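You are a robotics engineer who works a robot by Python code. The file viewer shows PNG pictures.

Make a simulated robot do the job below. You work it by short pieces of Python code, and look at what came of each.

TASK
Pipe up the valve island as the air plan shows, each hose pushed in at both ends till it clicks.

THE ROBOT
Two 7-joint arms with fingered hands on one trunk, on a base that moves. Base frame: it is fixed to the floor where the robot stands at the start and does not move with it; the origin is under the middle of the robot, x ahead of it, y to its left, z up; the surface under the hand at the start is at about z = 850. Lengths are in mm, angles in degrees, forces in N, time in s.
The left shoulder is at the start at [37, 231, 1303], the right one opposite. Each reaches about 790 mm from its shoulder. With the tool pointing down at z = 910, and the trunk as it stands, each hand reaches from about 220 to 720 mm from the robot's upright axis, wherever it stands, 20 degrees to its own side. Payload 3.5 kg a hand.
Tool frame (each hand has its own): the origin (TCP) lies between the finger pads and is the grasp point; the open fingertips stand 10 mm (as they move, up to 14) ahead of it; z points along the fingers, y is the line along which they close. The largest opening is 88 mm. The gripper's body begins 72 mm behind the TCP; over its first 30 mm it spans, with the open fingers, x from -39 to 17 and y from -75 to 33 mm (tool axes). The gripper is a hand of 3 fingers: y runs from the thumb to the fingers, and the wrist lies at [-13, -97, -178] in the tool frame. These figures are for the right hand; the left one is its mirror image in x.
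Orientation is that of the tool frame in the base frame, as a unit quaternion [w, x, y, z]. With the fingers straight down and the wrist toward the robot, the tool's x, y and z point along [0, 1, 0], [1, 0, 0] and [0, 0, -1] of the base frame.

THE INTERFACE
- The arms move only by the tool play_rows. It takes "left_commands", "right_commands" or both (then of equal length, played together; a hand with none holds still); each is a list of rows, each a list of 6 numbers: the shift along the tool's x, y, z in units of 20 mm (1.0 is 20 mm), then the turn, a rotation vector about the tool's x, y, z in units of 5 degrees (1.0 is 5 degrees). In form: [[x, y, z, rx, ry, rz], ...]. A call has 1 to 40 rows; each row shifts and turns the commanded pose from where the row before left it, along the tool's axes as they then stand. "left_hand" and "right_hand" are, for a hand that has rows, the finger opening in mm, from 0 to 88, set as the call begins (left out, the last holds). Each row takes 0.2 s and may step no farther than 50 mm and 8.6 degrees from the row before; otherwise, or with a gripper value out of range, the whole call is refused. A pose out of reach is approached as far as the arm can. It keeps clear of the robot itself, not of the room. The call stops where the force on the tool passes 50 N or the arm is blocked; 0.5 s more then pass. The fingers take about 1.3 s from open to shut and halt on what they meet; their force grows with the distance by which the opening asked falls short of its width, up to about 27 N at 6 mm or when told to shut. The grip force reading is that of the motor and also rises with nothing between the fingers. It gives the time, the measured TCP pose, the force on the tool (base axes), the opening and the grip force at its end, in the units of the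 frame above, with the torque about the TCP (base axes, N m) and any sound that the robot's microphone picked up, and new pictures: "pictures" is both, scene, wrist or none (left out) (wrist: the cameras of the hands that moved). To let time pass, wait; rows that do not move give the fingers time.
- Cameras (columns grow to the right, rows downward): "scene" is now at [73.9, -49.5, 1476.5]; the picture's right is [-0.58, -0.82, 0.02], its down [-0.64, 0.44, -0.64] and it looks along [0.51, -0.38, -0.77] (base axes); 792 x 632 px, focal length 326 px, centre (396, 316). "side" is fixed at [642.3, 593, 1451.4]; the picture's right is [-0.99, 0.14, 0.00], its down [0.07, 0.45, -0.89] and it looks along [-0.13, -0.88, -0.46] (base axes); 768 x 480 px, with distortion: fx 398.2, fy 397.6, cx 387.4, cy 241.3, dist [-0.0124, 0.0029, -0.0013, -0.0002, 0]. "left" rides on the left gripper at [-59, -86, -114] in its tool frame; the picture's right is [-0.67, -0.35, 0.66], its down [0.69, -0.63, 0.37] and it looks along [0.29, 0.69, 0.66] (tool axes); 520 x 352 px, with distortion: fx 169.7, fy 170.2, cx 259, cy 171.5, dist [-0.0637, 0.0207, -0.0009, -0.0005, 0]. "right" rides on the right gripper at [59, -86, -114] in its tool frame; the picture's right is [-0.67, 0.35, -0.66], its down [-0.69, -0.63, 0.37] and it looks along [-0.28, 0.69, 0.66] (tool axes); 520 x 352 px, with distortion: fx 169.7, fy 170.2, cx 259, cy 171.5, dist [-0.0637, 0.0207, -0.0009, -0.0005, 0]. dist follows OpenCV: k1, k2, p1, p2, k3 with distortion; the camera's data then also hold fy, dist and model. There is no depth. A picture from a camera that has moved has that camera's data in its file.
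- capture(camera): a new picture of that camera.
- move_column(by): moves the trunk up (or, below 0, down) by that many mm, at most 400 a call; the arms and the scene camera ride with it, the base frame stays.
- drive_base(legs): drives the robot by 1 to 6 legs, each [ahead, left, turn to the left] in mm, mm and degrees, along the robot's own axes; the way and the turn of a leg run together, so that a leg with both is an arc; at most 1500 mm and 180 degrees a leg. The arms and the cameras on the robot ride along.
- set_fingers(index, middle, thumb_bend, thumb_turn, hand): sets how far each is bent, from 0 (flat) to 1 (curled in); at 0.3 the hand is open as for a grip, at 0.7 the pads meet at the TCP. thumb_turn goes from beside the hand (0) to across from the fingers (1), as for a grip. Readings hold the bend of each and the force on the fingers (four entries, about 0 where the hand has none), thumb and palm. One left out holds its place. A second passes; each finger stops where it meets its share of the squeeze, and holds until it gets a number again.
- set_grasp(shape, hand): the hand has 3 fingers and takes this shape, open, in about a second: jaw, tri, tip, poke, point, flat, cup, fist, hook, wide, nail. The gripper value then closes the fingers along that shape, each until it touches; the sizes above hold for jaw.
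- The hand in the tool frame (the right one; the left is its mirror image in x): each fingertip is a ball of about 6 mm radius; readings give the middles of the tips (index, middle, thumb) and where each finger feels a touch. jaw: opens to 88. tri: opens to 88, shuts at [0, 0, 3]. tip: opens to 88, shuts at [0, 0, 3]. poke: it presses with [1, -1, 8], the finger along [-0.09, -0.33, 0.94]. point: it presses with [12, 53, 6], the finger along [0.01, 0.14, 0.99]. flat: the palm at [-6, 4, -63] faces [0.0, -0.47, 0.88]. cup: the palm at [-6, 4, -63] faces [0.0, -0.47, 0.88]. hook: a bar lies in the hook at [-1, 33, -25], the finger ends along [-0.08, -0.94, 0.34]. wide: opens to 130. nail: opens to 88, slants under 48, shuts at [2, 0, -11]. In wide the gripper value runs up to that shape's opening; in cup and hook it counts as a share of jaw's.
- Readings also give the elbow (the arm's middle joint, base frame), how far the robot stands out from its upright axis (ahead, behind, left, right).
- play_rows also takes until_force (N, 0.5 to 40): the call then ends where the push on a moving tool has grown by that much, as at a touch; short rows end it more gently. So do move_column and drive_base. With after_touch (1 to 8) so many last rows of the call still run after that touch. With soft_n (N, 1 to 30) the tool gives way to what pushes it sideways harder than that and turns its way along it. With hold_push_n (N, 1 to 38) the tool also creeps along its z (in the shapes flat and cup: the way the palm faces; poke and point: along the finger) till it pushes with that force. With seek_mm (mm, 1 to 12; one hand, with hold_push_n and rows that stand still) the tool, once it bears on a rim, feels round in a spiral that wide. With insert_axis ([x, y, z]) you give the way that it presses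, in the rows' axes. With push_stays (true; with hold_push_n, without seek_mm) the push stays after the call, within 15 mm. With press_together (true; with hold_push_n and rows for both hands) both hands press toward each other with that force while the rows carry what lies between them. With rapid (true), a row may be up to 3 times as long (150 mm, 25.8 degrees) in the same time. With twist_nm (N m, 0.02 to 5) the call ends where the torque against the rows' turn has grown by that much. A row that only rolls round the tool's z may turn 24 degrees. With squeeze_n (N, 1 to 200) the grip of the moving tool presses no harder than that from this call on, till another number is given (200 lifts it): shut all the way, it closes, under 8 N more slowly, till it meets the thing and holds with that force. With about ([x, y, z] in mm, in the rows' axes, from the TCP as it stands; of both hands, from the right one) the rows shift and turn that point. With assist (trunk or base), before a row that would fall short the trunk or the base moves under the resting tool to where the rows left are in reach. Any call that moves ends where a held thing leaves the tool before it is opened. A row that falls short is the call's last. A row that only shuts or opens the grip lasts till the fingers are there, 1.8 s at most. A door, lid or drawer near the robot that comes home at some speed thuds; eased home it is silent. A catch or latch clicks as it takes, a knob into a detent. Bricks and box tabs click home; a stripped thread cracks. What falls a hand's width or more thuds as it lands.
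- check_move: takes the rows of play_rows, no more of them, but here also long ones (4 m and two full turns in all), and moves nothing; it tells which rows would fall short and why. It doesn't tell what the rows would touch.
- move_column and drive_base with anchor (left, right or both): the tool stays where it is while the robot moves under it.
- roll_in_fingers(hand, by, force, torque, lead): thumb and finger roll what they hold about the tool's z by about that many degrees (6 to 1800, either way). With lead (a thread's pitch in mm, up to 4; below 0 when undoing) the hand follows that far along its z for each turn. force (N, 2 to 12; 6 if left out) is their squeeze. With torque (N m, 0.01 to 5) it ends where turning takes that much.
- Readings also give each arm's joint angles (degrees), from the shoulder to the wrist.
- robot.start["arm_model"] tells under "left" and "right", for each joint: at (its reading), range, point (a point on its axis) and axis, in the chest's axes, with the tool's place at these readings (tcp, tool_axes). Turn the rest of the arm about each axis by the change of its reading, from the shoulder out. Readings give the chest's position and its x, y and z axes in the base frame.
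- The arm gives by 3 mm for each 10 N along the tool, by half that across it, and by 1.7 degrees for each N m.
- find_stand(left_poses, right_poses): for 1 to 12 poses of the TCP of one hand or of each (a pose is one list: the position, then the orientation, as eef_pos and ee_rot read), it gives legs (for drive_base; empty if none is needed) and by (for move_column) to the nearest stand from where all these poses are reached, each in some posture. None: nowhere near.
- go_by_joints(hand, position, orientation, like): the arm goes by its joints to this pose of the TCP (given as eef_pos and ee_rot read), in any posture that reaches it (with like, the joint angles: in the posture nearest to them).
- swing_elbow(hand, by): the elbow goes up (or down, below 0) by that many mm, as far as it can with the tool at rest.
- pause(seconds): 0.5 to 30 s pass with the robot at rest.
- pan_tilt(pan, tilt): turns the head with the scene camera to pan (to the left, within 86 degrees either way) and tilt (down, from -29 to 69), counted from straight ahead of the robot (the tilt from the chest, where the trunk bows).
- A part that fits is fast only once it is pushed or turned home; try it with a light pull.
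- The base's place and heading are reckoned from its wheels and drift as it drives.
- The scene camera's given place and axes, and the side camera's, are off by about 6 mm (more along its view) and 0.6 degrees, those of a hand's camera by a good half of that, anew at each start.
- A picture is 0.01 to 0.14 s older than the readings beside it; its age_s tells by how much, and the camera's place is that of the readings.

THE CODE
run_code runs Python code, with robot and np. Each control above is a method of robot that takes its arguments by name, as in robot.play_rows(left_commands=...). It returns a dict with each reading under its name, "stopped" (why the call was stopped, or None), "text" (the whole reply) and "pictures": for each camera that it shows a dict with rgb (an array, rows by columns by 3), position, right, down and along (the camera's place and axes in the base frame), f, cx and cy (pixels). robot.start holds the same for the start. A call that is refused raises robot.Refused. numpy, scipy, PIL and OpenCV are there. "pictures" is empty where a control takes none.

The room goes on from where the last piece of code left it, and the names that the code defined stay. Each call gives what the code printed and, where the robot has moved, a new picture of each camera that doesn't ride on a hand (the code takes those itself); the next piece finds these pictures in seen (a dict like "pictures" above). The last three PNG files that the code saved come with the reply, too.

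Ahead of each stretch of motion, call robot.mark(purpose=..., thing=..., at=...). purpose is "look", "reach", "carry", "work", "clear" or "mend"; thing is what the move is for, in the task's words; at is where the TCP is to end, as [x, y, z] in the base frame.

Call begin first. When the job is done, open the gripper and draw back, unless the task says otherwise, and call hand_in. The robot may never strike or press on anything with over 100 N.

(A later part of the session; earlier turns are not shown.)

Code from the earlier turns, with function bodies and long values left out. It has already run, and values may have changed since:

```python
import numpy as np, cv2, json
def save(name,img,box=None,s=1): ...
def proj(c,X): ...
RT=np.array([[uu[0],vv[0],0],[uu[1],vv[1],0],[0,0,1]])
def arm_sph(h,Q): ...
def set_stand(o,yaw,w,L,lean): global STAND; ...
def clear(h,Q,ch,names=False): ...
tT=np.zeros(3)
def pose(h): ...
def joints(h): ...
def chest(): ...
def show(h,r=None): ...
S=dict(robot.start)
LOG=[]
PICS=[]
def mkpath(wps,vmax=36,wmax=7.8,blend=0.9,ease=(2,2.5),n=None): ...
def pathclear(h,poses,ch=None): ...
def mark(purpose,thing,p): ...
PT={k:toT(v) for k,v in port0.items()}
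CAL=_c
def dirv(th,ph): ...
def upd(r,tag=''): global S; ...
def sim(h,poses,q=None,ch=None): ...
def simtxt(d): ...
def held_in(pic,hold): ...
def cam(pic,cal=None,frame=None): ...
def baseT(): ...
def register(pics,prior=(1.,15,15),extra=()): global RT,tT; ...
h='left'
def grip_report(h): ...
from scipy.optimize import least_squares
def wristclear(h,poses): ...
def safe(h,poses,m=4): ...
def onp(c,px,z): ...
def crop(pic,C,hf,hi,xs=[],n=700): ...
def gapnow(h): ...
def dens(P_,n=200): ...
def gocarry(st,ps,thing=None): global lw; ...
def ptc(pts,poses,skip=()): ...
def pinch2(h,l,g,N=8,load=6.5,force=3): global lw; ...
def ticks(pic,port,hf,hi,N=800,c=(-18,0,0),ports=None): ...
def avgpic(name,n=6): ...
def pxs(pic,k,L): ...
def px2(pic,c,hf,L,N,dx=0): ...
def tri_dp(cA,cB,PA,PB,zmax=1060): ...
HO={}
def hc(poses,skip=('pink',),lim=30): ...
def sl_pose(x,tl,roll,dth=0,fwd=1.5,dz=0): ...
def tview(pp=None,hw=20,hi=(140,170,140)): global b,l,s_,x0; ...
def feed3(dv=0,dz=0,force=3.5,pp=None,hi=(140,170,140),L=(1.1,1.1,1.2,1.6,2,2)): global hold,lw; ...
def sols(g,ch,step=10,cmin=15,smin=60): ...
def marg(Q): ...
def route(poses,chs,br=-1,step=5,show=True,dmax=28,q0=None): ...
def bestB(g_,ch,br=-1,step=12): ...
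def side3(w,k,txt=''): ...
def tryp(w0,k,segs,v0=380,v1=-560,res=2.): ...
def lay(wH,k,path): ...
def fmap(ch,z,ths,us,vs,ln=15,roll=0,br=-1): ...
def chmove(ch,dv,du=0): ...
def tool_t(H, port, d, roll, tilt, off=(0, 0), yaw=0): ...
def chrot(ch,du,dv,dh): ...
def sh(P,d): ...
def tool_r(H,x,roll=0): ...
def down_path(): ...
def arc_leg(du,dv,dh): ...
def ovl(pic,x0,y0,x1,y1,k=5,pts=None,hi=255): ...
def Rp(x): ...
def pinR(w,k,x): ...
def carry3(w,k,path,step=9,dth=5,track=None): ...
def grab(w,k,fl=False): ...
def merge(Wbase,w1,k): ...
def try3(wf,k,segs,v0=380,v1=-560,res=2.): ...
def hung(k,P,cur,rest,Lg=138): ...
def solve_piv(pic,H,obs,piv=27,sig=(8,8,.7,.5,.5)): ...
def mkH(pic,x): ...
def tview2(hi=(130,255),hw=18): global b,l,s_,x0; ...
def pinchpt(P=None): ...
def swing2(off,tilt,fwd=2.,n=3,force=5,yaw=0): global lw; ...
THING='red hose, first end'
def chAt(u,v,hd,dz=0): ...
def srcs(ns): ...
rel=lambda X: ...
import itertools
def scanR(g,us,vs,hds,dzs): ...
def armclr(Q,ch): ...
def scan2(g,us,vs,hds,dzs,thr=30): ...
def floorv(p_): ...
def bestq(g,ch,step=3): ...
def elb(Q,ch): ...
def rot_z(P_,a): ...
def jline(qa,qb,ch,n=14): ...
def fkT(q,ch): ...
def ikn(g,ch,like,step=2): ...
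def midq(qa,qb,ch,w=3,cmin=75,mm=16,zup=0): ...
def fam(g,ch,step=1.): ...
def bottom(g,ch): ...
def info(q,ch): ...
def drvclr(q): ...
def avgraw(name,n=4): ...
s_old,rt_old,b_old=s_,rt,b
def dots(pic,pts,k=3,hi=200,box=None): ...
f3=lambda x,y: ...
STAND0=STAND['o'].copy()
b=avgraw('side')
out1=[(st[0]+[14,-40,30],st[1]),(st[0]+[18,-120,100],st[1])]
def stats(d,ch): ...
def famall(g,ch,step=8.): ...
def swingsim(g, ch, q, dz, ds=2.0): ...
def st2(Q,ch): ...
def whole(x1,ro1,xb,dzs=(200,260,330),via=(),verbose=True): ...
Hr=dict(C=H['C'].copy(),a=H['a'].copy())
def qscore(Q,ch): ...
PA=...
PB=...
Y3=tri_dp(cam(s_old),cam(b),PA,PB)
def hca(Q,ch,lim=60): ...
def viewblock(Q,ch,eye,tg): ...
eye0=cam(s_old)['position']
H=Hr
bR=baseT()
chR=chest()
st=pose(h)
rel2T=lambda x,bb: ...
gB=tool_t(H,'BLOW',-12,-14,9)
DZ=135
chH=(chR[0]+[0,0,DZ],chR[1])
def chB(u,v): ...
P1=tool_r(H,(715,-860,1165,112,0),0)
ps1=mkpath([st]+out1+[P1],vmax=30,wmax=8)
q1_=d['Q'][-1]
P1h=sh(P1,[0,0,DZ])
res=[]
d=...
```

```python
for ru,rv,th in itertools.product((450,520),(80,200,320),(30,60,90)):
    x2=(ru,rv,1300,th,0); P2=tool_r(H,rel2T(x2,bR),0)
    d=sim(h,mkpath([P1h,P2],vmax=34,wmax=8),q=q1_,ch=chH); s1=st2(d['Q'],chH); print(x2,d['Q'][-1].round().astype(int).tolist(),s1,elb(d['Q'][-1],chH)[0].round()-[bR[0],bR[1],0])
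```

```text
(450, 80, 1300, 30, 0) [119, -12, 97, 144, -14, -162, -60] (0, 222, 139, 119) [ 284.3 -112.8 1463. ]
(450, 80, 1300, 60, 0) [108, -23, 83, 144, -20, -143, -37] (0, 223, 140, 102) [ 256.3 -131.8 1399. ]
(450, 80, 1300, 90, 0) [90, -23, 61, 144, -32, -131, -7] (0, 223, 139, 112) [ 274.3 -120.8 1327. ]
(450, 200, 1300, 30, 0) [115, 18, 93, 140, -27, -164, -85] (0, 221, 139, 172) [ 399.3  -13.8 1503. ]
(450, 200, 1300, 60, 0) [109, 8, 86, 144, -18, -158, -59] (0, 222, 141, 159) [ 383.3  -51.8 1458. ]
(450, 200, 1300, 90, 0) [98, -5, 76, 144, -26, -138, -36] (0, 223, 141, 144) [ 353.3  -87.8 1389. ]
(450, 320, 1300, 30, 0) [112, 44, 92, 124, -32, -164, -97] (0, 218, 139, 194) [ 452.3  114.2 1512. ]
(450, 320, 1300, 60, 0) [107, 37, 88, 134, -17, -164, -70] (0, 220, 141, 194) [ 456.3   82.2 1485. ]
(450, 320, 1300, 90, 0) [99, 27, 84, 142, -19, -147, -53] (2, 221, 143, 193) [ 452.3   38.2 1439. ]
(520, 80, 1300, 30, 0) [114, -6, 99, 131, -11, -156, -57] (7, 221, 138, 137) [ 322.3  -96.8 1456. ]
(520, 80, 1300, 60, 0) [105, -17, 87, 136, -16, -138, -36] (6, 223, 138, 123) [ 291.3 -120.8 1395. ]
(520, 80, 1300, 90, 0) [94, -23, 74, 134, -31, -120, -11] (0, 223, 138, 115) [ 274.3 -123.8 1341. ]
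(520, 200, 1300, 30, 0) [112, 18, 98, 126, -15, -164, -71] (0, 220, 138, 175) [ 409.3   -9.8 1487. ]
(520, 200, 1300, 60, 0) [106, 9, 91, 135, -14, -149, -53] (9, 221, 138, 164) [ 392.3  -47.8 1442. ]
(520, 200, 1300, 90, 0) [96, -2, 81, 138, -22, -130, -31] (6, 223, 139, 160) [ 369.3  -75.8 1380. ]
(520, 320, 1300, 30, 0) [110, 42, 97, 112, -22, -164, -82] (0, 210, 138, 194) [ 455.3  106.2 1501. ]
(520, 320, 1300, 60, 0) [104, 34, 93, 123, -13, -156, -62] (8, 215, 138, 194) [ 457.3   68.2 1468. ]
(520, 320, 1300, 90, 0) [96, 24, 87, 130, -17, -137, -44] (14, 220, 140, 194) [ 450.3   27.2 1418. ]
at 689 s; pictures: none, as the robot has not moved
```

```python
def chB(u,v): return (chR[0]+[u-bR[0],v-bR[1],0],chR[1])
res=[]
for x2 in [(480,100,1300,60,0),(490,130,1295,70,0),(480,200,1295,90,0),(500,60,1295,50,0)]:
    P2=tool_r(H,rel2T(x2,bR),0); ps=mkpath([st]+out1+[tool_r(H,(720,-860,1220,115,0),0),P2],vmax=34,wmax=8); d=sim(h,ps); s1=st2(d['Q'][3:],chR); print(x2,len(ps),d['Q'][-1].round().astype(int).tolist(),s1)
    for ub,vb in ((-70,-60),(-70,-130),(-70,10)):
        ch=chB(ub,vb); P2b=tool_r(H,rel2T(x2,(ub,vb)),0)
        for th1,th2 in ((55,30),(40,15)):
            ps2=mkpath([P2b,tool_r(H,(510,150,1150,th1,0),-6),tool_r(H,(590,180,1030,th2,3),-14),tool_r(H,(650,120,950,4,6),-14),gB],vmax=34,wmax=8); d2=sim(h,ps2,q=d['Q'][-1],ch=ch)
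            print('    ',ub,vb,th1,d2['Q'][-1].round().astype(int).tolist(),st2(d2['Q'],ch),viewblock(d2['Q'][-1:],ch,eye0+[ub,vb-26,0],PT['BLOW']+[-10,0,0]),hca(d2['Q'],ch),elb(d2['Q'][-1],ch)[0].round())
```

```text
(480, 100, 1300, 60, 0) 22 [124, -9, 76, 127, -32, -149, -28] (13, 73, 45, 101)
     -70 -60 55 [66, 29, 114, 51, 18, -129, -88] (13, 67, 41, 106) 12 {} [ 387.   49. 1126.]
     -70 -60 40 [67, 29, 115, 51, 16, -129, -89] (5, 67, 41, 106) 13 {} [ 388.   49. 1128.]
     -70 -130 55 [62, 39, 120, 42, 14, -130, -90] (11, 66, 41, 106) 30 {} [ 395.   39. 1131.]
     -70 -130 40 [62, 40, 121, 42, 12, -130, -91] (4, 66, 41, 106) 30 {} [ 395.   39. 1133.]
     -70 10 55 [68, 20, 108, 55, 21, -124, -85] (13, 70, 41, 106) 9 {} [ 371.   76. 1118.]
     -70 10 40 [68, 20, 110, 55, 19, -123, -86] (8, 70, 41, 106) 8 {} [ 372.   75. 1122.]
(490, 130, 1295, 70, 0) 22 [119, -5, 73, 127, -34, -145, -27] (16, 70, 42, 127)
     -70 -60 55 [66, 29, 114, 51, 18, -129, -88] (13, 67, 41, 132) 12 {} [ 387.   49. 1126.]
     -70 -60 40 [67, 29, 116, 51, 16, -129, -89] (5, 67, 41, 132) 13 {} [ 388.   49. 1128.]
     -70 -130 55 [62, 40, 120, 42, 13, -130, -90] (12, 66, 41, 132) 30 {} [ 395.   39. 1132.]
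     -70 -130 40 [62, 40, 121, 42, 12, -130, -91] (4, 66, 41, 132) 31 {} [ 396.   39. 1133.]
     -70 10 55 [67, 20, 108, 55, 21, -124, -85] (13, 70, 41, 131) 10 {} [ 371.   76. 1118.]
     -70 10 40 [68, 20, 110, 55, 19, -123, -86] (8, 70, 41, 131) 8 {} [ 372.   75. 1122.]
(480, 200, 1295, 90, 0) 20 [113, 4, 65, 129, -39, -141, -24] (15, 71, 43, 152)
     -70 -60 55 [66, 29, 115, 51, 17, -129, -88] (12, 67, 41, 153) 13 {} [ 387.   49. 1127.]
     -70 -60 40 [67, 29, 117, 51, 14, -128, -90] (6, 67, 41, 153) 13 {} [ 389.   49. 1130.]
     -70 -130 55 [62, 40, 121, 42, 12, -130, -91] (12, 66, 41, 153) 31 {} [ 396.   39. 1133.]
     -70 -130 40 [63, 40, 122, 42, 10, -129, -92] (5, 66, 41, 153) 31 {} [ 396.   39. 1135.]
     -70 10 55 [68, 20, 108, 55, 21, -124, -85] (11, 70, 41, 151) 9 {} [ 371.   76. 1118.]
     -70 10 40 [69, 20, 110, 55, 18, -123, -87] (8, 70, 41, 152) 8 {} [ 373.   75. 1123.]
(500, 60, 1295, 50, 0) 23 [126, -11, 83, 123, -28, -149, -29] (11, 72, 44, 92)
     -70 -60 55 [66, 29, 114, 51, 18, -129, -87] (12, 67, 41, 97) 12 {} [ 387.   49. 1125.]
     -70 -60 40 [66, 29, 115, 51, 17, -129, -88] (4, 67, 41, 97) 13 {} [ 387.   49. 1127.]
     -70 -130 55 [62, 39, 119, 42, 15, -131, -90] (11, 66, 41, 97) 30 {} [ 394.   39. 1130.]
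     -70 -130 40 [62, 39, 120, 42, 14, -130, -90] (3, 66, 41, 96) 30 {} [ 395.   39. 1131.]
     -70 10 55 [67, 20, 108, 55, 21, -124, -85] (12, 70, 41, 97) 10 {} [ 371.   76. 1118.]
     -70 10 40 [68, 20, 109, 55, 19, -123, -86] (7, 70, 41, 97) 8 {} [ 372.   75. 1121.]
at 689 s; pictures: none, as the robot has not moved
```

```python
x2=(490,130,1295,70,0); P2=tool_r(H,rel2T(x2,bR),0); ps=mkpath([st]+out1+[tool_r(H,(720,-850,1230,115,0),0),P2],vmax=30,wmax=7,ease=(3,4)); d=sim(h,ps); print(len(ps),simtxt(d),st2(d['Q'][3:],chR))
if safe(h,ps,m=15):
    gocarry(st,ps); l=avgraw('left',2); b=avgraw('side'); s_=avgraw('scene',2)
    save('a.png',np.hstack([cv2.resize(dots(b,[],k=4,hi=200,box=(340,40,560,260)),(880,880)),crop(l,held_in(l,H)[:3],40,200,[held_in(l,H)],880)]))
```

```text
26 err 0.000 arm 28(row 0) hand 22 self 128 limit 16 q4min 91 q6min 83 dq 4 end [119, -5, 73, 127, -34, -145, -26] (16, 56, 30, 128)
  clear (23, 'plan', 0) wrist 370.0 
left T [  645.1 -1080.3  1297. ] q [ -25.  106.   74.  120.  138. -117.   89.] elbow [ 513. -784. 1339.] F [-0.3  0.5  0.4] w 0.0 gf 8.4 t 695.7
   {"left joints allow a turn about the tool's z of": [60.0, -80.0]}
  F [0.0, 0.0, 0.0] tips [[-4.6, 1.9, 3.3], [9.2, 0.9, 4.3], [0.3, -12.3, 3.6]] touch-tip [None, None, None]
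  gap 13.8 None
at 697 s; pictures: scene, side, a.png
```

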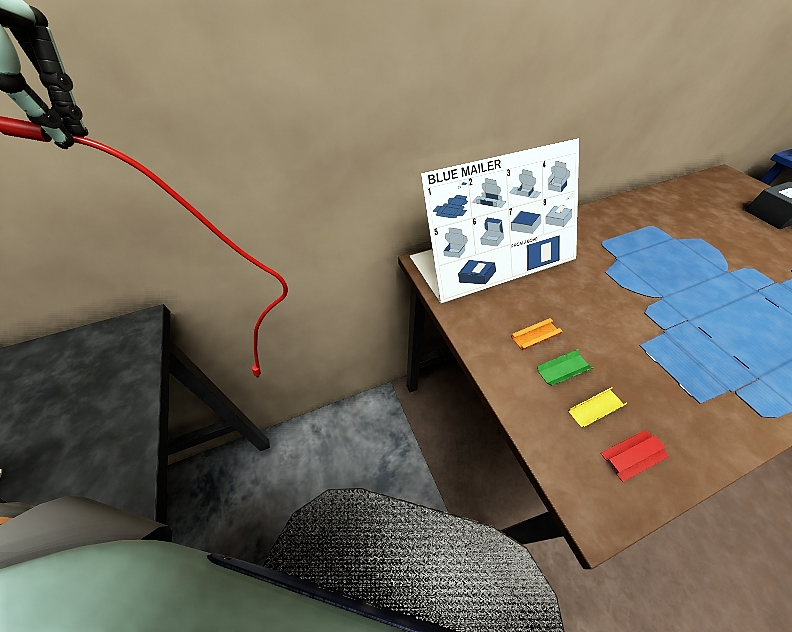

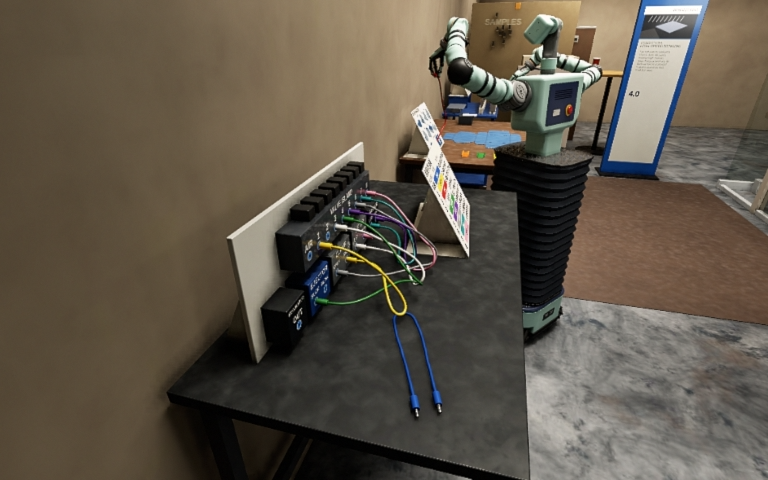

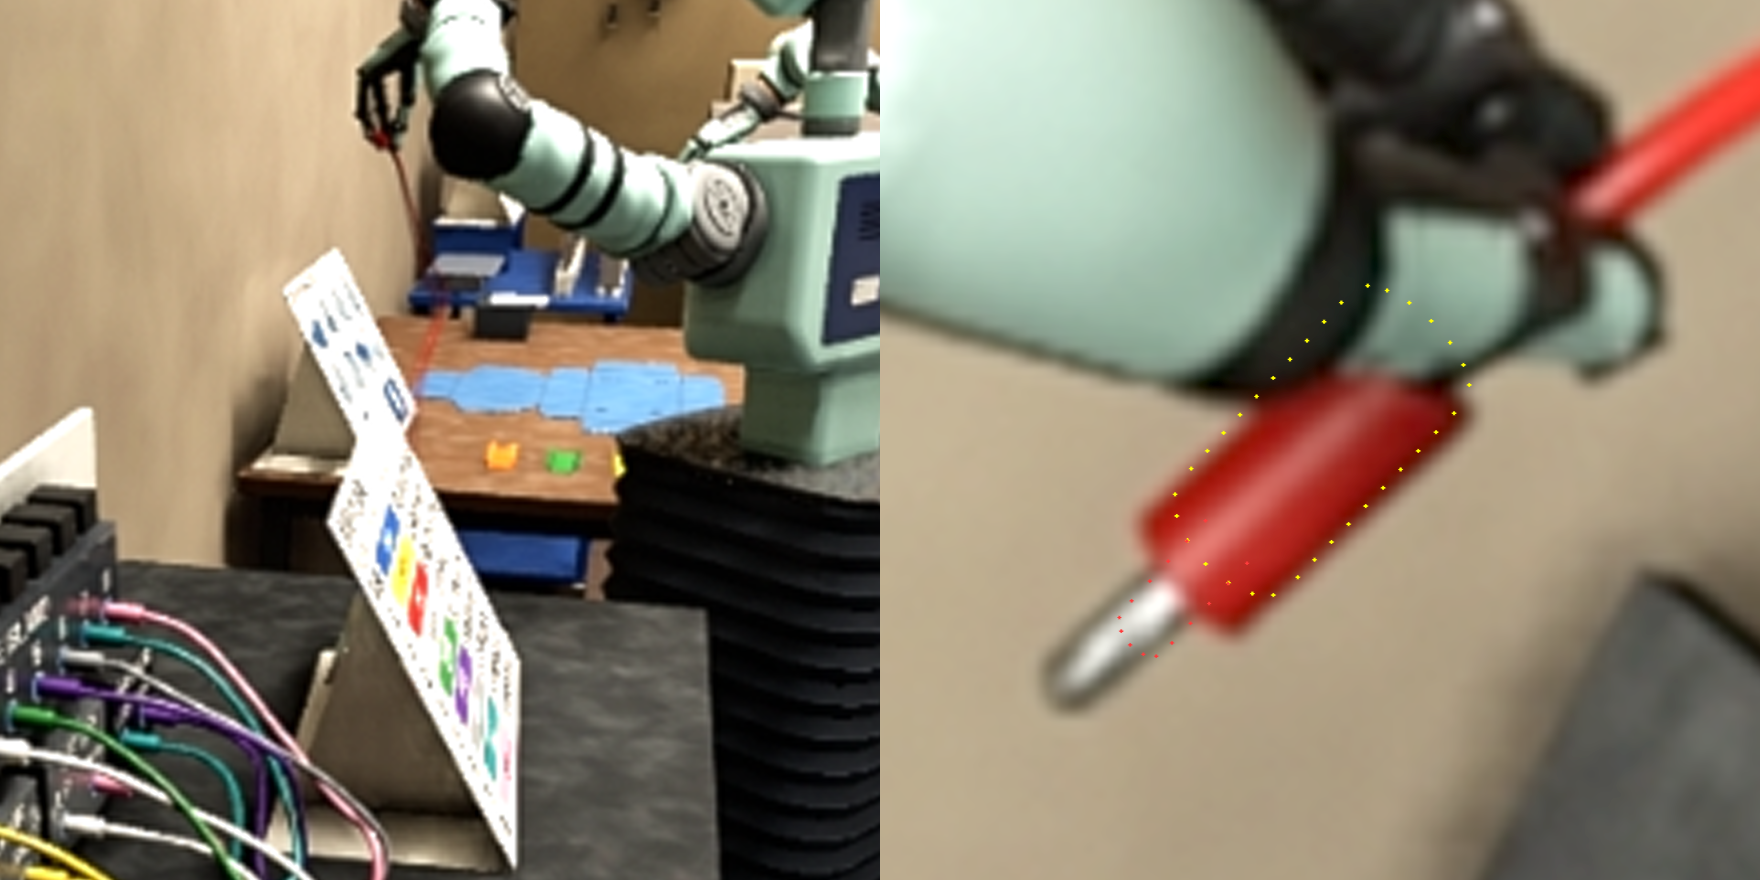

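```python
sides=[p_ for p_ in PICS if isinstance(p_,dict) and p_.get('cam')=='side']; print(len(sides),[round(p_['S']['t']) for p_ in sides[-14:]])
bB=[p_ for p_ in sides if 675<p_['S']['t']<678][-1]; b=avgraw('side',8)
box=(395,130,495,275); k=8
def zc(p_,hi=230): return cv2.resize(np.clip(p_['rgb'][box[1]:box[3],box[0]:box[2]].astype(float)*255/hi,0,255).astype(np.uint8),None,fx=k,fy=k,interpolation=cv2.INTER_CUBIC)
save('a.png',np.hstack([zc(bB),zc(b)]))
print(LOG[-1][1]['text'][:200] if isinstance(LOG[-1][1],dict) and 'text' in LOG[-1][1] else None)
```

```text
178 [624, 627, 637, 642, 650, 652, 654, 658, 658, 676, 680, 683, 689, 696]
t: 695.7
left_eef_pos: [154.5, -1250.4, 1297.0]
left_ee_rot: [-0.004, 0.936, 0.351, 0.008]
left_ft_force: [-0.1, 0.6, 0.4]
left_moment: [0.03, -0.03, -0.02]
left_gripper_width: 0.0
left_grip_force: 8.
at 701 s; pictures: a.png
```

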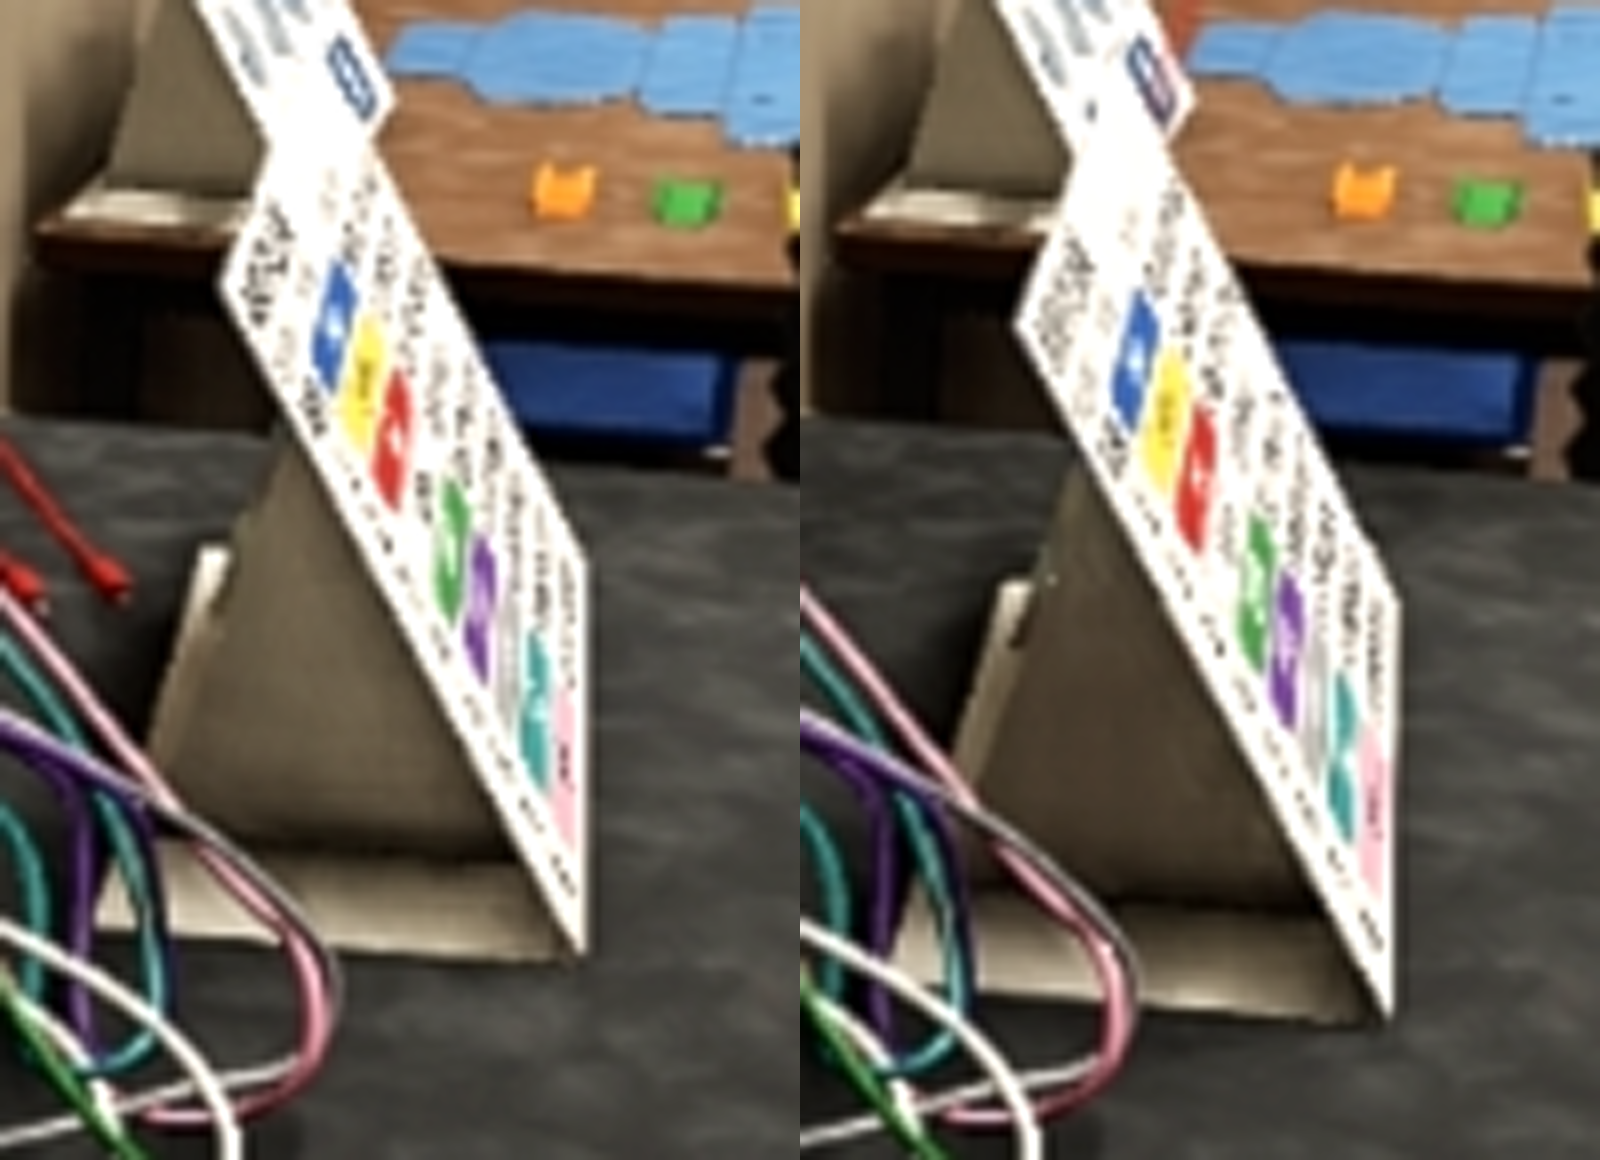

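```python
c=cam(bB); f8=lambda x,y:(box[0]+x/8-.5,box[1]+y/8-.5)
for nm_,pa_,pb_,z in (('front left foot',(585,957),(592,1022),853),('front right foot',(586,560),(598,603),853),('top left',(220,287),(215,326),1115),('back right foot',(203,547),(202,583),855)):
    A_=onp(c,f8(*pa_),z); B_=onp(c,f8(*pb_),z); print(nm_,A_.round(),B_.round(),(B_-A_).round(1))
save('a.png',np.hstack([zc(dict(rgb=robot.start['pictures']['side']['rgb'])),zc(bB)]))
```

```text
front left foot [ 392. -326.  853.] [ 385. -275.  853.] [-7.1 51.3  0. ]
front right foot [ 429. -754.  853.] [ 419. -697.  853.] [-10.9  56.9   0. ]
top left [ 545. -310. 1115.] [ 538. -264. 1115.] [-7.  46.3  0. ]
back right foot [ 620. -717.  855.] [ 611. -668.  855.] [-9.  48.8  0. ]
at 701 s; pictures: a.png
```

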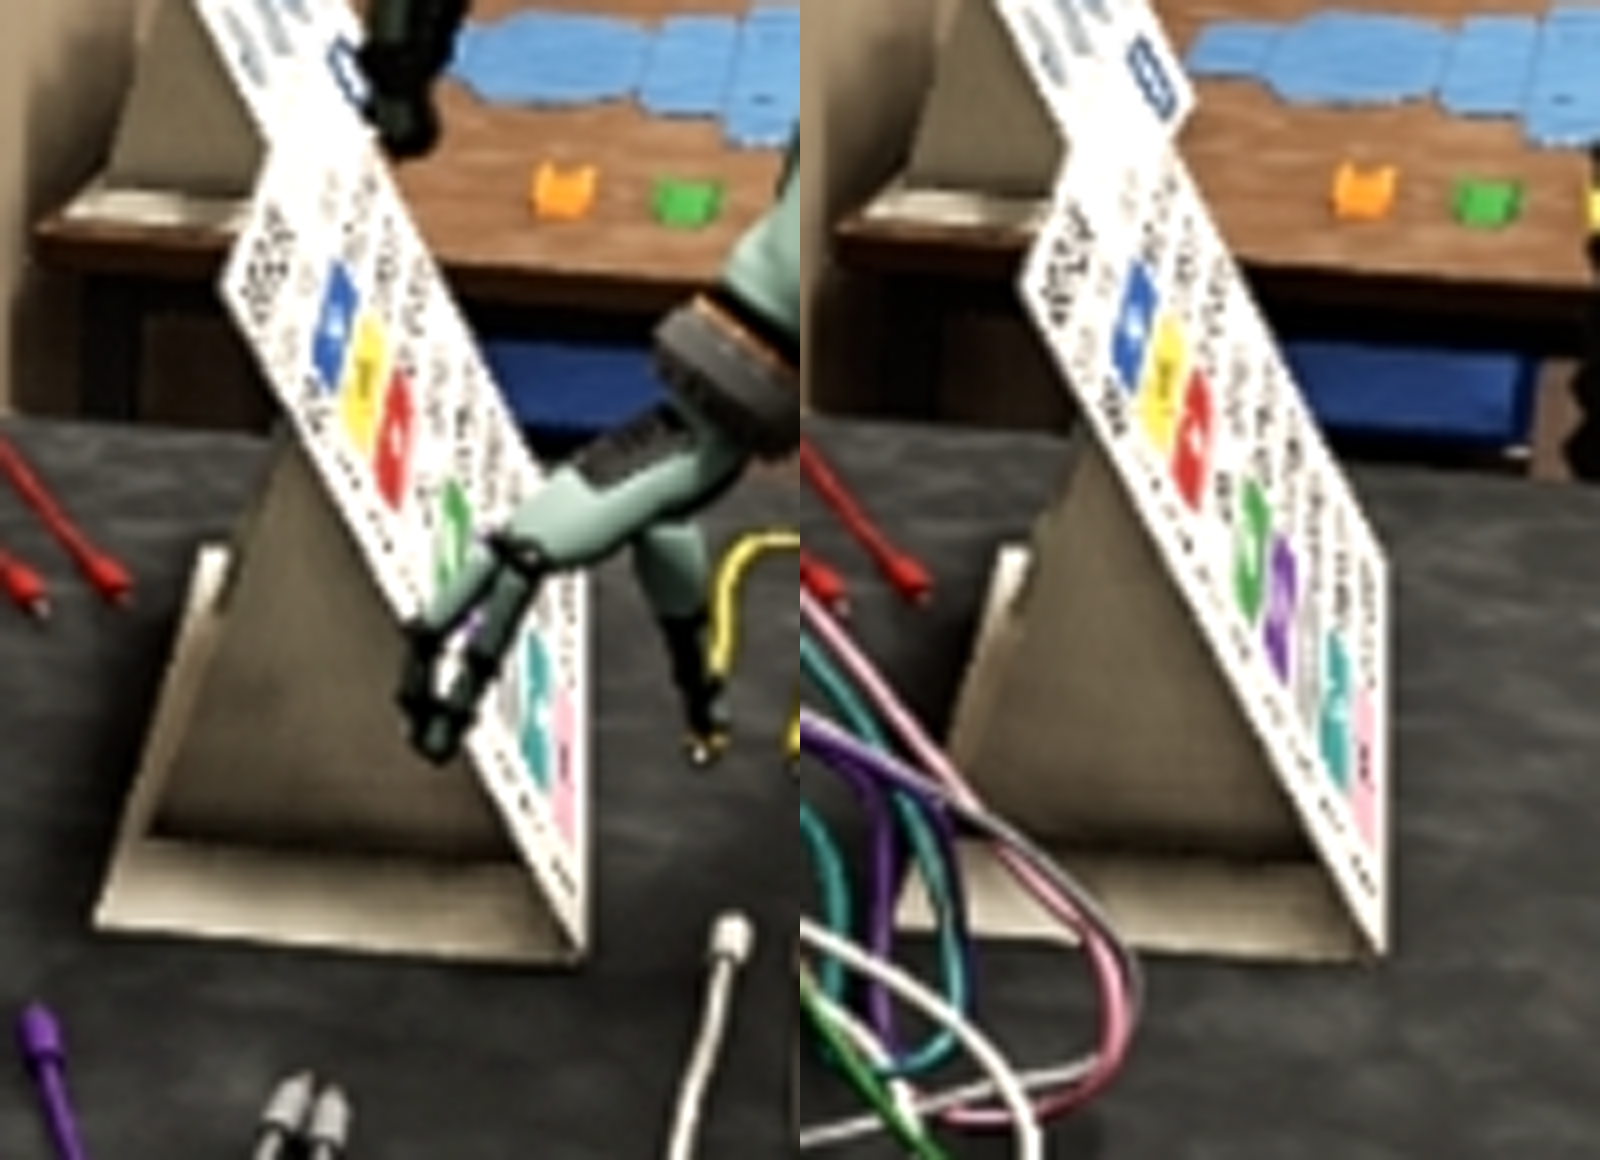

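```python
PLANSHIFT=np.array([-8,50.5,0]); STAND['o']=STAND0+PLANSHIFT+[8.5,-5,0]
s_=avgraw('scene',2); b=avgraw('side',4); cs_,cb_=cam(s_),cam(b)
box=(420,60,480,170); save('a.png',np.hstack([zc(b,200),cv2.resize(s_['rgb'][100:400,150:340],(557,880))]))
for px in [(257,374),(256,345),(286,288)]:
    print(px,[(X_.round().astype(int).tolist(),proj(cb_,X_)[0].round().tolist()) for X_ in [onp(cs_,px,z) for z in (850,900,950,1000,1050,1100)]])
print(baseT(),held_in(avgraw('left',1),H).round())
```

```text
(257, 374) [([640, -1089, 850], [430.0, 172.0]), ([607, -1101, 900], [438.0, 162.0]), ([573, -1113, 950], [446.0, 151.0]), ([540, -1126, 1000], [454.0, 141.0]), ([506, -1138, 1050], [462.0, 130.0]), ([473, -1150, 1100], [471.0, 119.0])]
(256, 345) [([709, -1097, 850], [417.0, 170.0]), ([670, -1108, 900], [426.0, 160.0]), ([630, -1120, 950], [435.0, 150.0]), ([591, -1131, 1000], [444.0, 140.0]), ([551, -1143, 1050], [453.0, 129.0]), ([512, -1154, 1100], [462.0, 119.0])]
(286, 288) [([845, -1185, 850], [395.0, 163.0]), ([794, -1189, 900], [405.0, 154.0]), ([742, -1192, 950], [415.0, 145.0]), ([691, -1196, 1000], [425.0, 136.0]), ([639, -1200, 1050], [436.0, 126.0]), ([588, -1204, 1100], [448.0, 116.0])]
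(np.float64(164.74189425506916), np.float64(-1178.110040655762), np.float64(-36.811987528532555)) [  654. -1050.  1293.    70.     0.]
at 705 s; pictures: a.png
```

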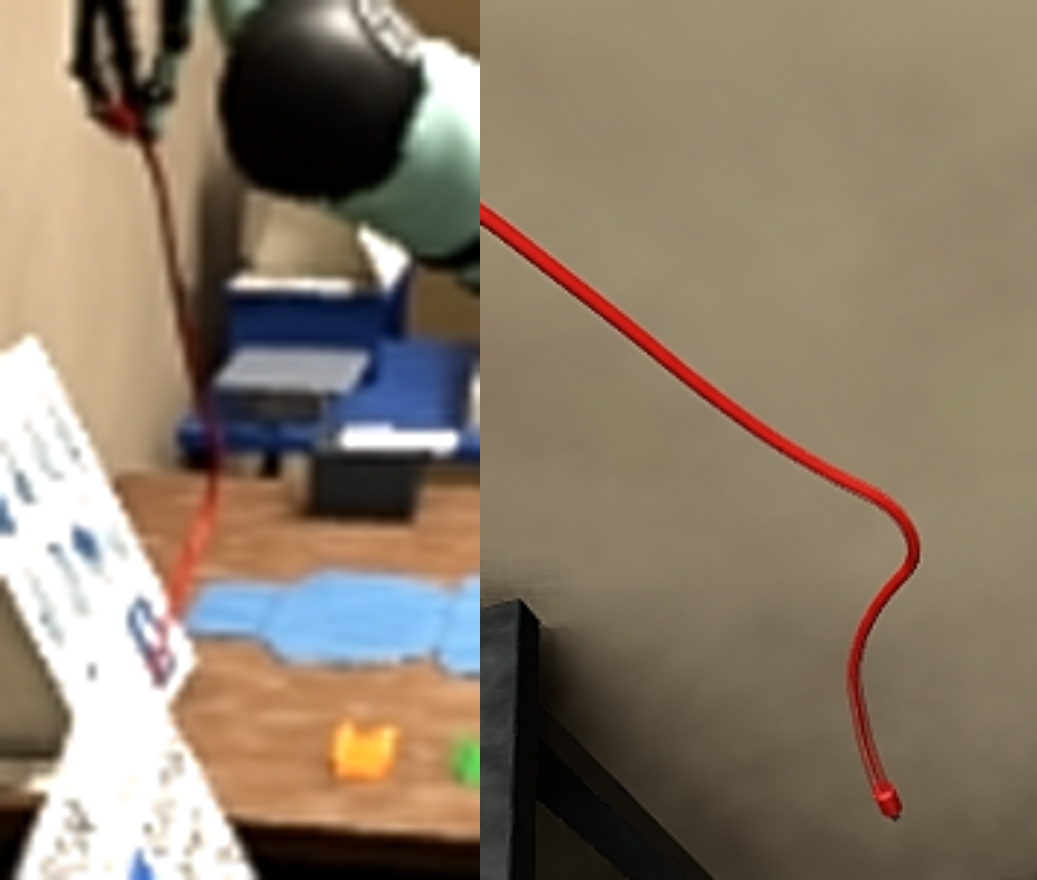

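```python
b0=baseT(); legs=[arc_leg(-108-b0[0],-950-b0[1],0),arc_leg(58,985,0)]; print(legs)
q_=joints(h); ch_=chest(); print([(int(c_[0][0]),int(c_[1][0])) for c_ in [clear(h,q_[None],(ch_[0]+[u-b0[0],v-b0[1],0],ch_[1])) for u,v in [(30,-1064)]+[(-108+58*t,-950+985*t) for t in np.linspace(0,1,8)]]])
mark('carry',THING,pose(h)[0]+[-50-b0[0],35-b0[1],0]); r=upd(robot.drive_base(legs=legs)); print(r['stopped'],r.get('heard'),baseT()); show(h,r); grip_report(h); print(gapnow(h))
s_=avgraw('scene',2); save('a.png',ovl(s_,150,130,480,330,k=4))
```

```text
[[-355.04031350996854, 19.201752851237785, 0.0], [-543.7680997305953, 823.350018956323, 0.0]]
[(229, 344), (339, 316), (321, 249), (302, 230), (304, 222), (340, 226), (358, 243), (357, 322), (355, 318)]
None None (np.float64(-46.23848677357297), np.float64(39.34190863053658), np.float64(-37.61198752853255))
left T [ 437.5  132.2 1297.8] q [ -25.  106.   74.  120.  138. -117.   89.] elbow [ 311.  429. 1333.] F [-0.1 -0.5 -0.5] w 0.0 gf 7.2 t 744.6
  F [0.0, 0.1, 0.1] tips [[-4.6, 1.9, 3.3], [9.2, 0.9, 4.3], [0.3, -12.3, 3.6]] touch-tip [None, None, None]
13.770000000000001
at 745 s; pictures: scene, side, a.png
```

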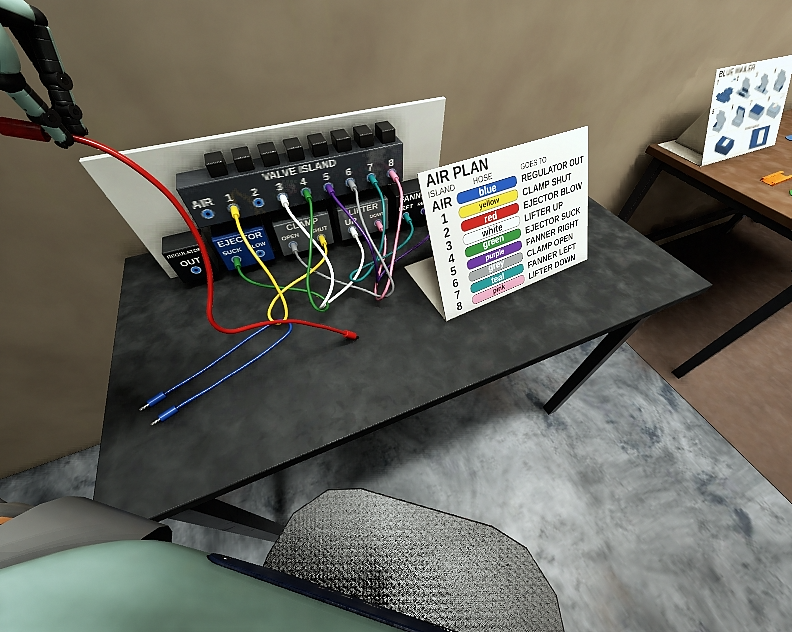

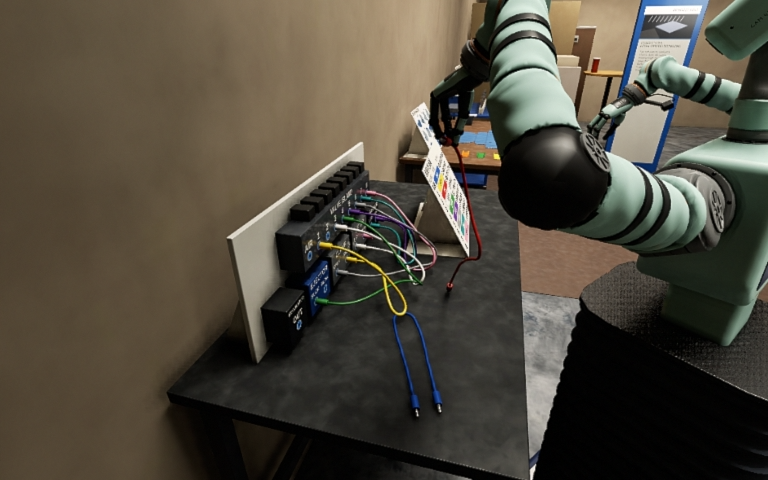

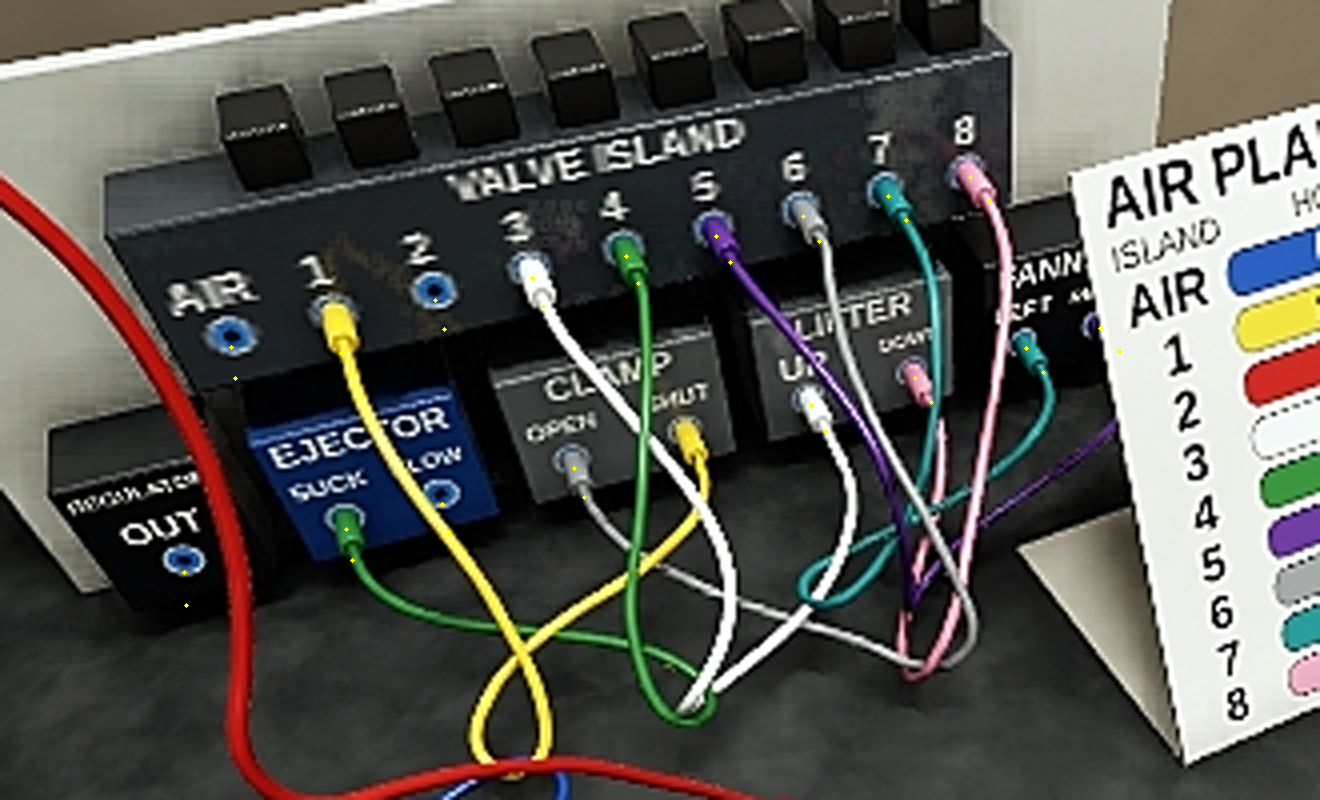

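```python
s_=avgpic('scene',3); print(list(s_['obs']),np.round(s_['e'],1)); register([s_],prior=(1.,20,20)); s_=avgpic('scene',3); print(list(s_['obs']),np.round(s_['e'],1),baseT())
STAND['o']=STAND0+PLANSHIFT
b=avgpic('side',3); l=avgpic('left',2); print(list(l['obs']))
save('a.png',ovl(s_,150,130,480,360,k=4)); save('b.png',dots(b,[PT[k] for k in PT],k=4,hi=200,box=(280,110,520,340)))
```

```text
['AIR', '2'] [ 0.2  1.2 -0.2 -0.2  0.  -0.1]
frame change yaw,du,dv [-0.3 -8.9 -3.9] sd [0.4 2.2 5.2] e [ 0.  0. -0.  0.  0. -0.]
['AIR', '2', 'OUT'] [ 0. -0. -0.  0.  0. -0.] (np.float64(-55.0976928519677), np.float64(35.46792413399241), np.float64(-37.257787972171116))
['AIR', '2']
at 745 s; pictures: a.png, b.png
```

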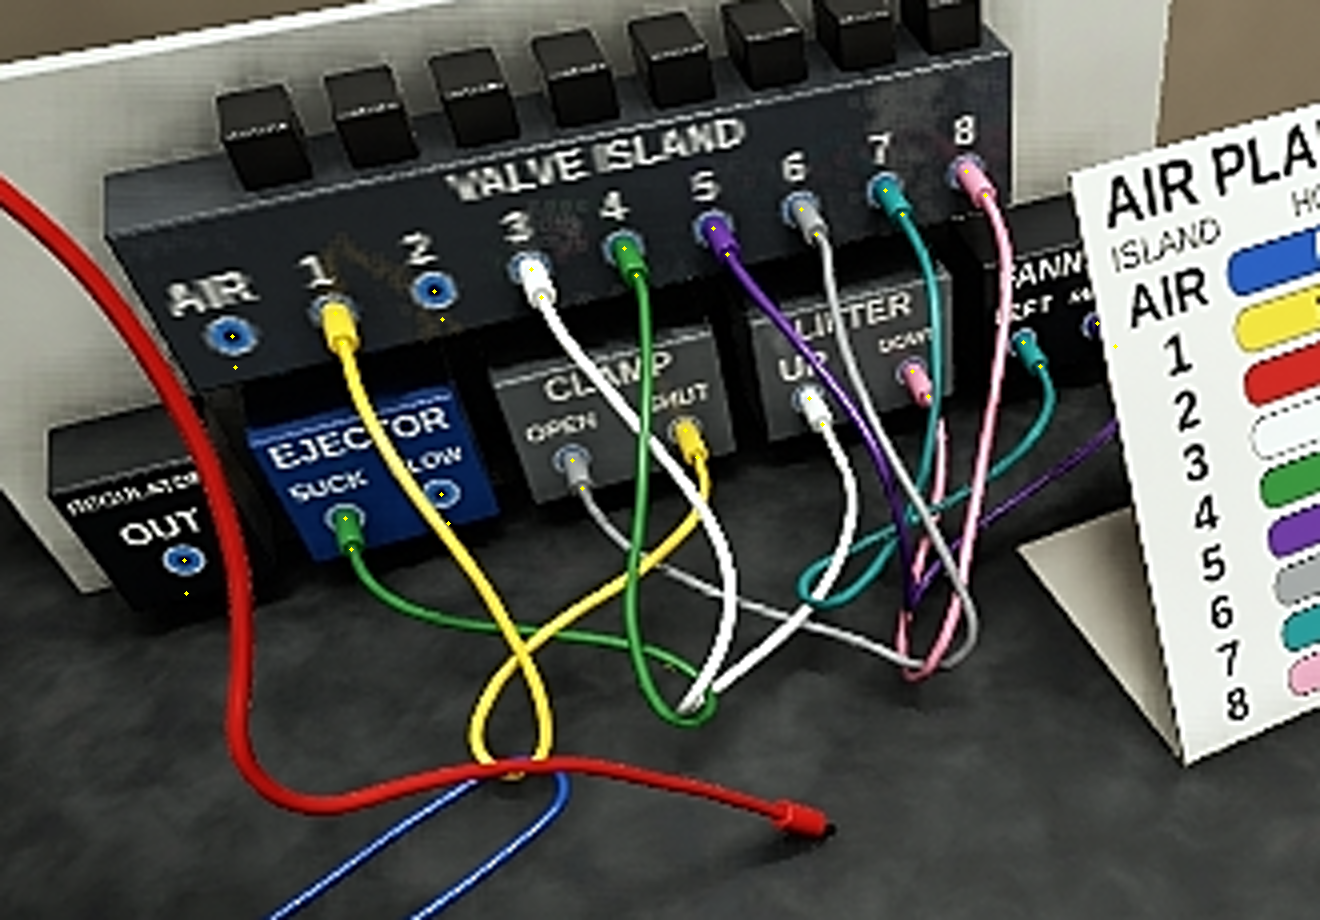

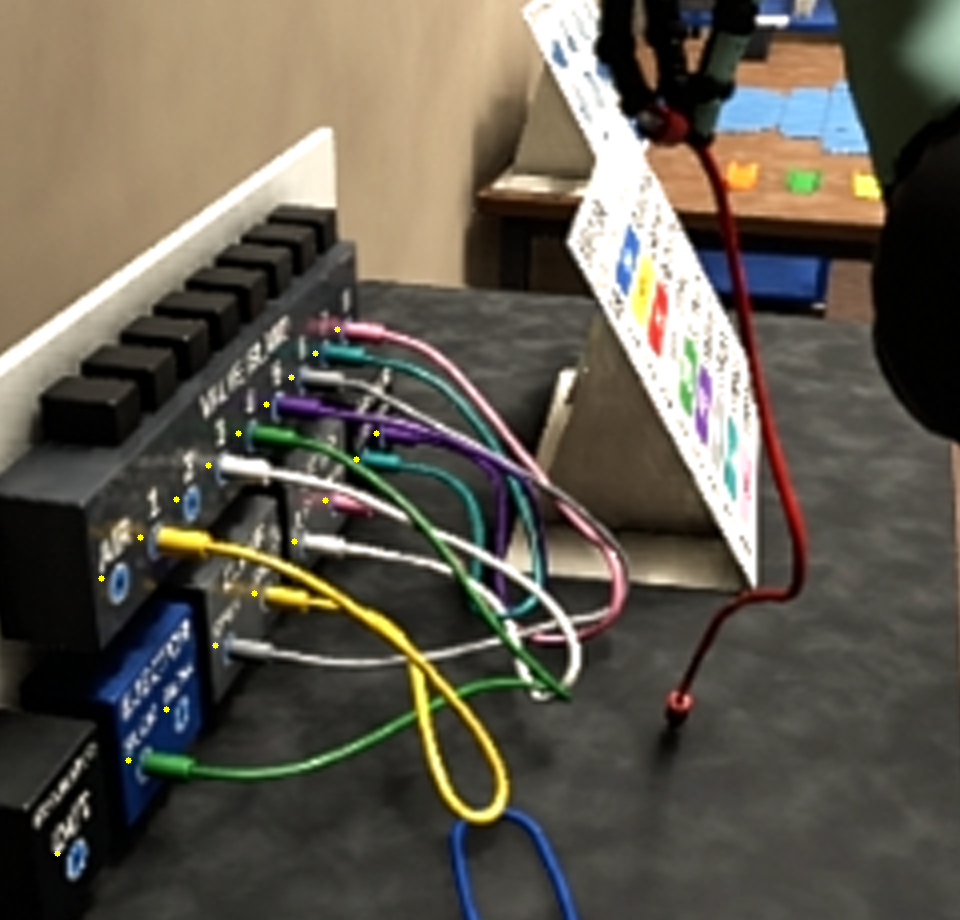

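```python
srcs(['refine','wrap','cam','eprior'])
print(b.keys(), b['e'] if 'e' in b else None, CAL['side'])
b['frame']=b_old['frame']
box=(285,225,345,335); k=10
im=dots(b,[PT[k_] for k_ in ('AIR','2','OUT','BLOW')],k=10,hi=200,box=box); save('a.png',im)
```

```text
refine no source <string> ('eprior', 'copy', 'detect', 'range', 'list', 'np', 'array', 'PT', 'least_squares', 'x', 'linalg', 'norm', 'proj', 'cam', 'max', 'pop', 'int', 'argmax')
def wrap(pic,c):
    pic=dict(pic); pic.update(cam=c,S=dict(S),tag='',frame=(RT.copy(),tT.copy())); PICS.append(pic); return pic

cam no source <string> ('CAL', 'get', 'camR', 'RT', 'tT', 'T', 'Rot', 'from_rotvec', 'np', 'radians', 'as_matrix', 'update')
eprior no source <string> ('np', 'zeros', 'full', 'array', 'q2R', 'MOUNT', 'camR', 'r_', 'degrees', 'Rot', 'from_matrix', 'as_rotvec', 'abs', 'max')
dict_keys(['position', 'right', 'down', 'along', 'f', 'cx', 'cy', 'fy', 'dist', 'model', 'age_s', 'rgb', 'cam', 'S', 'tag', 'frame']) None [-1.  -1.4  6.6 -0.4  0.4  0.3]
at 745 s; pictures: a.png
```

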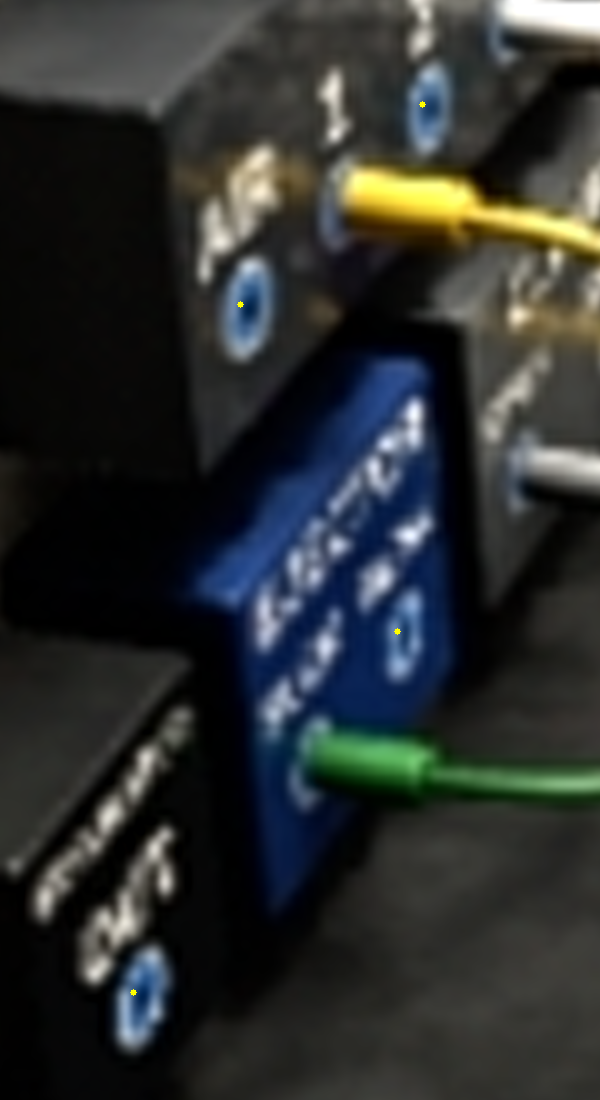

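```python
obs_={'AIR':(247,308),'2':(429,108),'OUT':(143,998),'BLOW':(404,636)}; pxs_=np.array([[box[0]+x/10-.5,box[1]+y/10-.5] for x,y in obs_.values()]); Xp=np.array([PT[k_] for k_ in obs_])
for fr_ in (sides[0].get('frame'),sides[20].get('frame'),b_old['frame']):
    if fr_ is not None: b['frame']=fr_; print((proj(cam(b),Xp)-pxs_).round(1).tolist())
F0_=b_old['frame']
def rs(x): b['frame']=(F0_[0],F0_[1]+F0_[0]@x); return np.r_[(proj(cam(b),Xp)-pxs_).ravel()/.15,x/5]
x_=least_squares(rs,np.zeros(3)).x; print(x_.round(1),(rs(x_)[:8]*.15).round(2)); SIDEF=b['frame']
def wrap(pic,c):
    pic=dict(pic); pic.update(cam=c,S=dict(S),tag='',frame=SIDEF if c=='side' else (RT.copy(),tT.copy())); PICS.append(pic); return pic
x0=held_in(l,H); c0=x0[:3]+dirv(x0[3],x0[4])*0; ex=[]; HF=(40,40,40); print(x0.round(1))
save('a.png',np.hstack([crop(p_,c0,f_,h_,[x0],600) for p_,f_,h_ in zip((l,s_,b),HF,(220,220,160))]))
```

```text
[[0.2, 0.0], [0.1, 0.0], [-0.1, -0.0], [0.1, -0.1]]
[[-0.2, -0.4], [-0.3, -0.4], [-0.5, -0.6], [-0.2, -0.5]]
[[-0.7, -0.4], [-0.7, -0.4], [-1.0, -0.6], [-0.7, -0.5]]
[-2.4  1.1 -0.2] [ 0.1  0.   0.   0.1 -0.2 -0.   0.1 -0.1]
[ 435.8  161.9 1292.7   69.8    0.1]
at 745 s; pictures: a.png
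```

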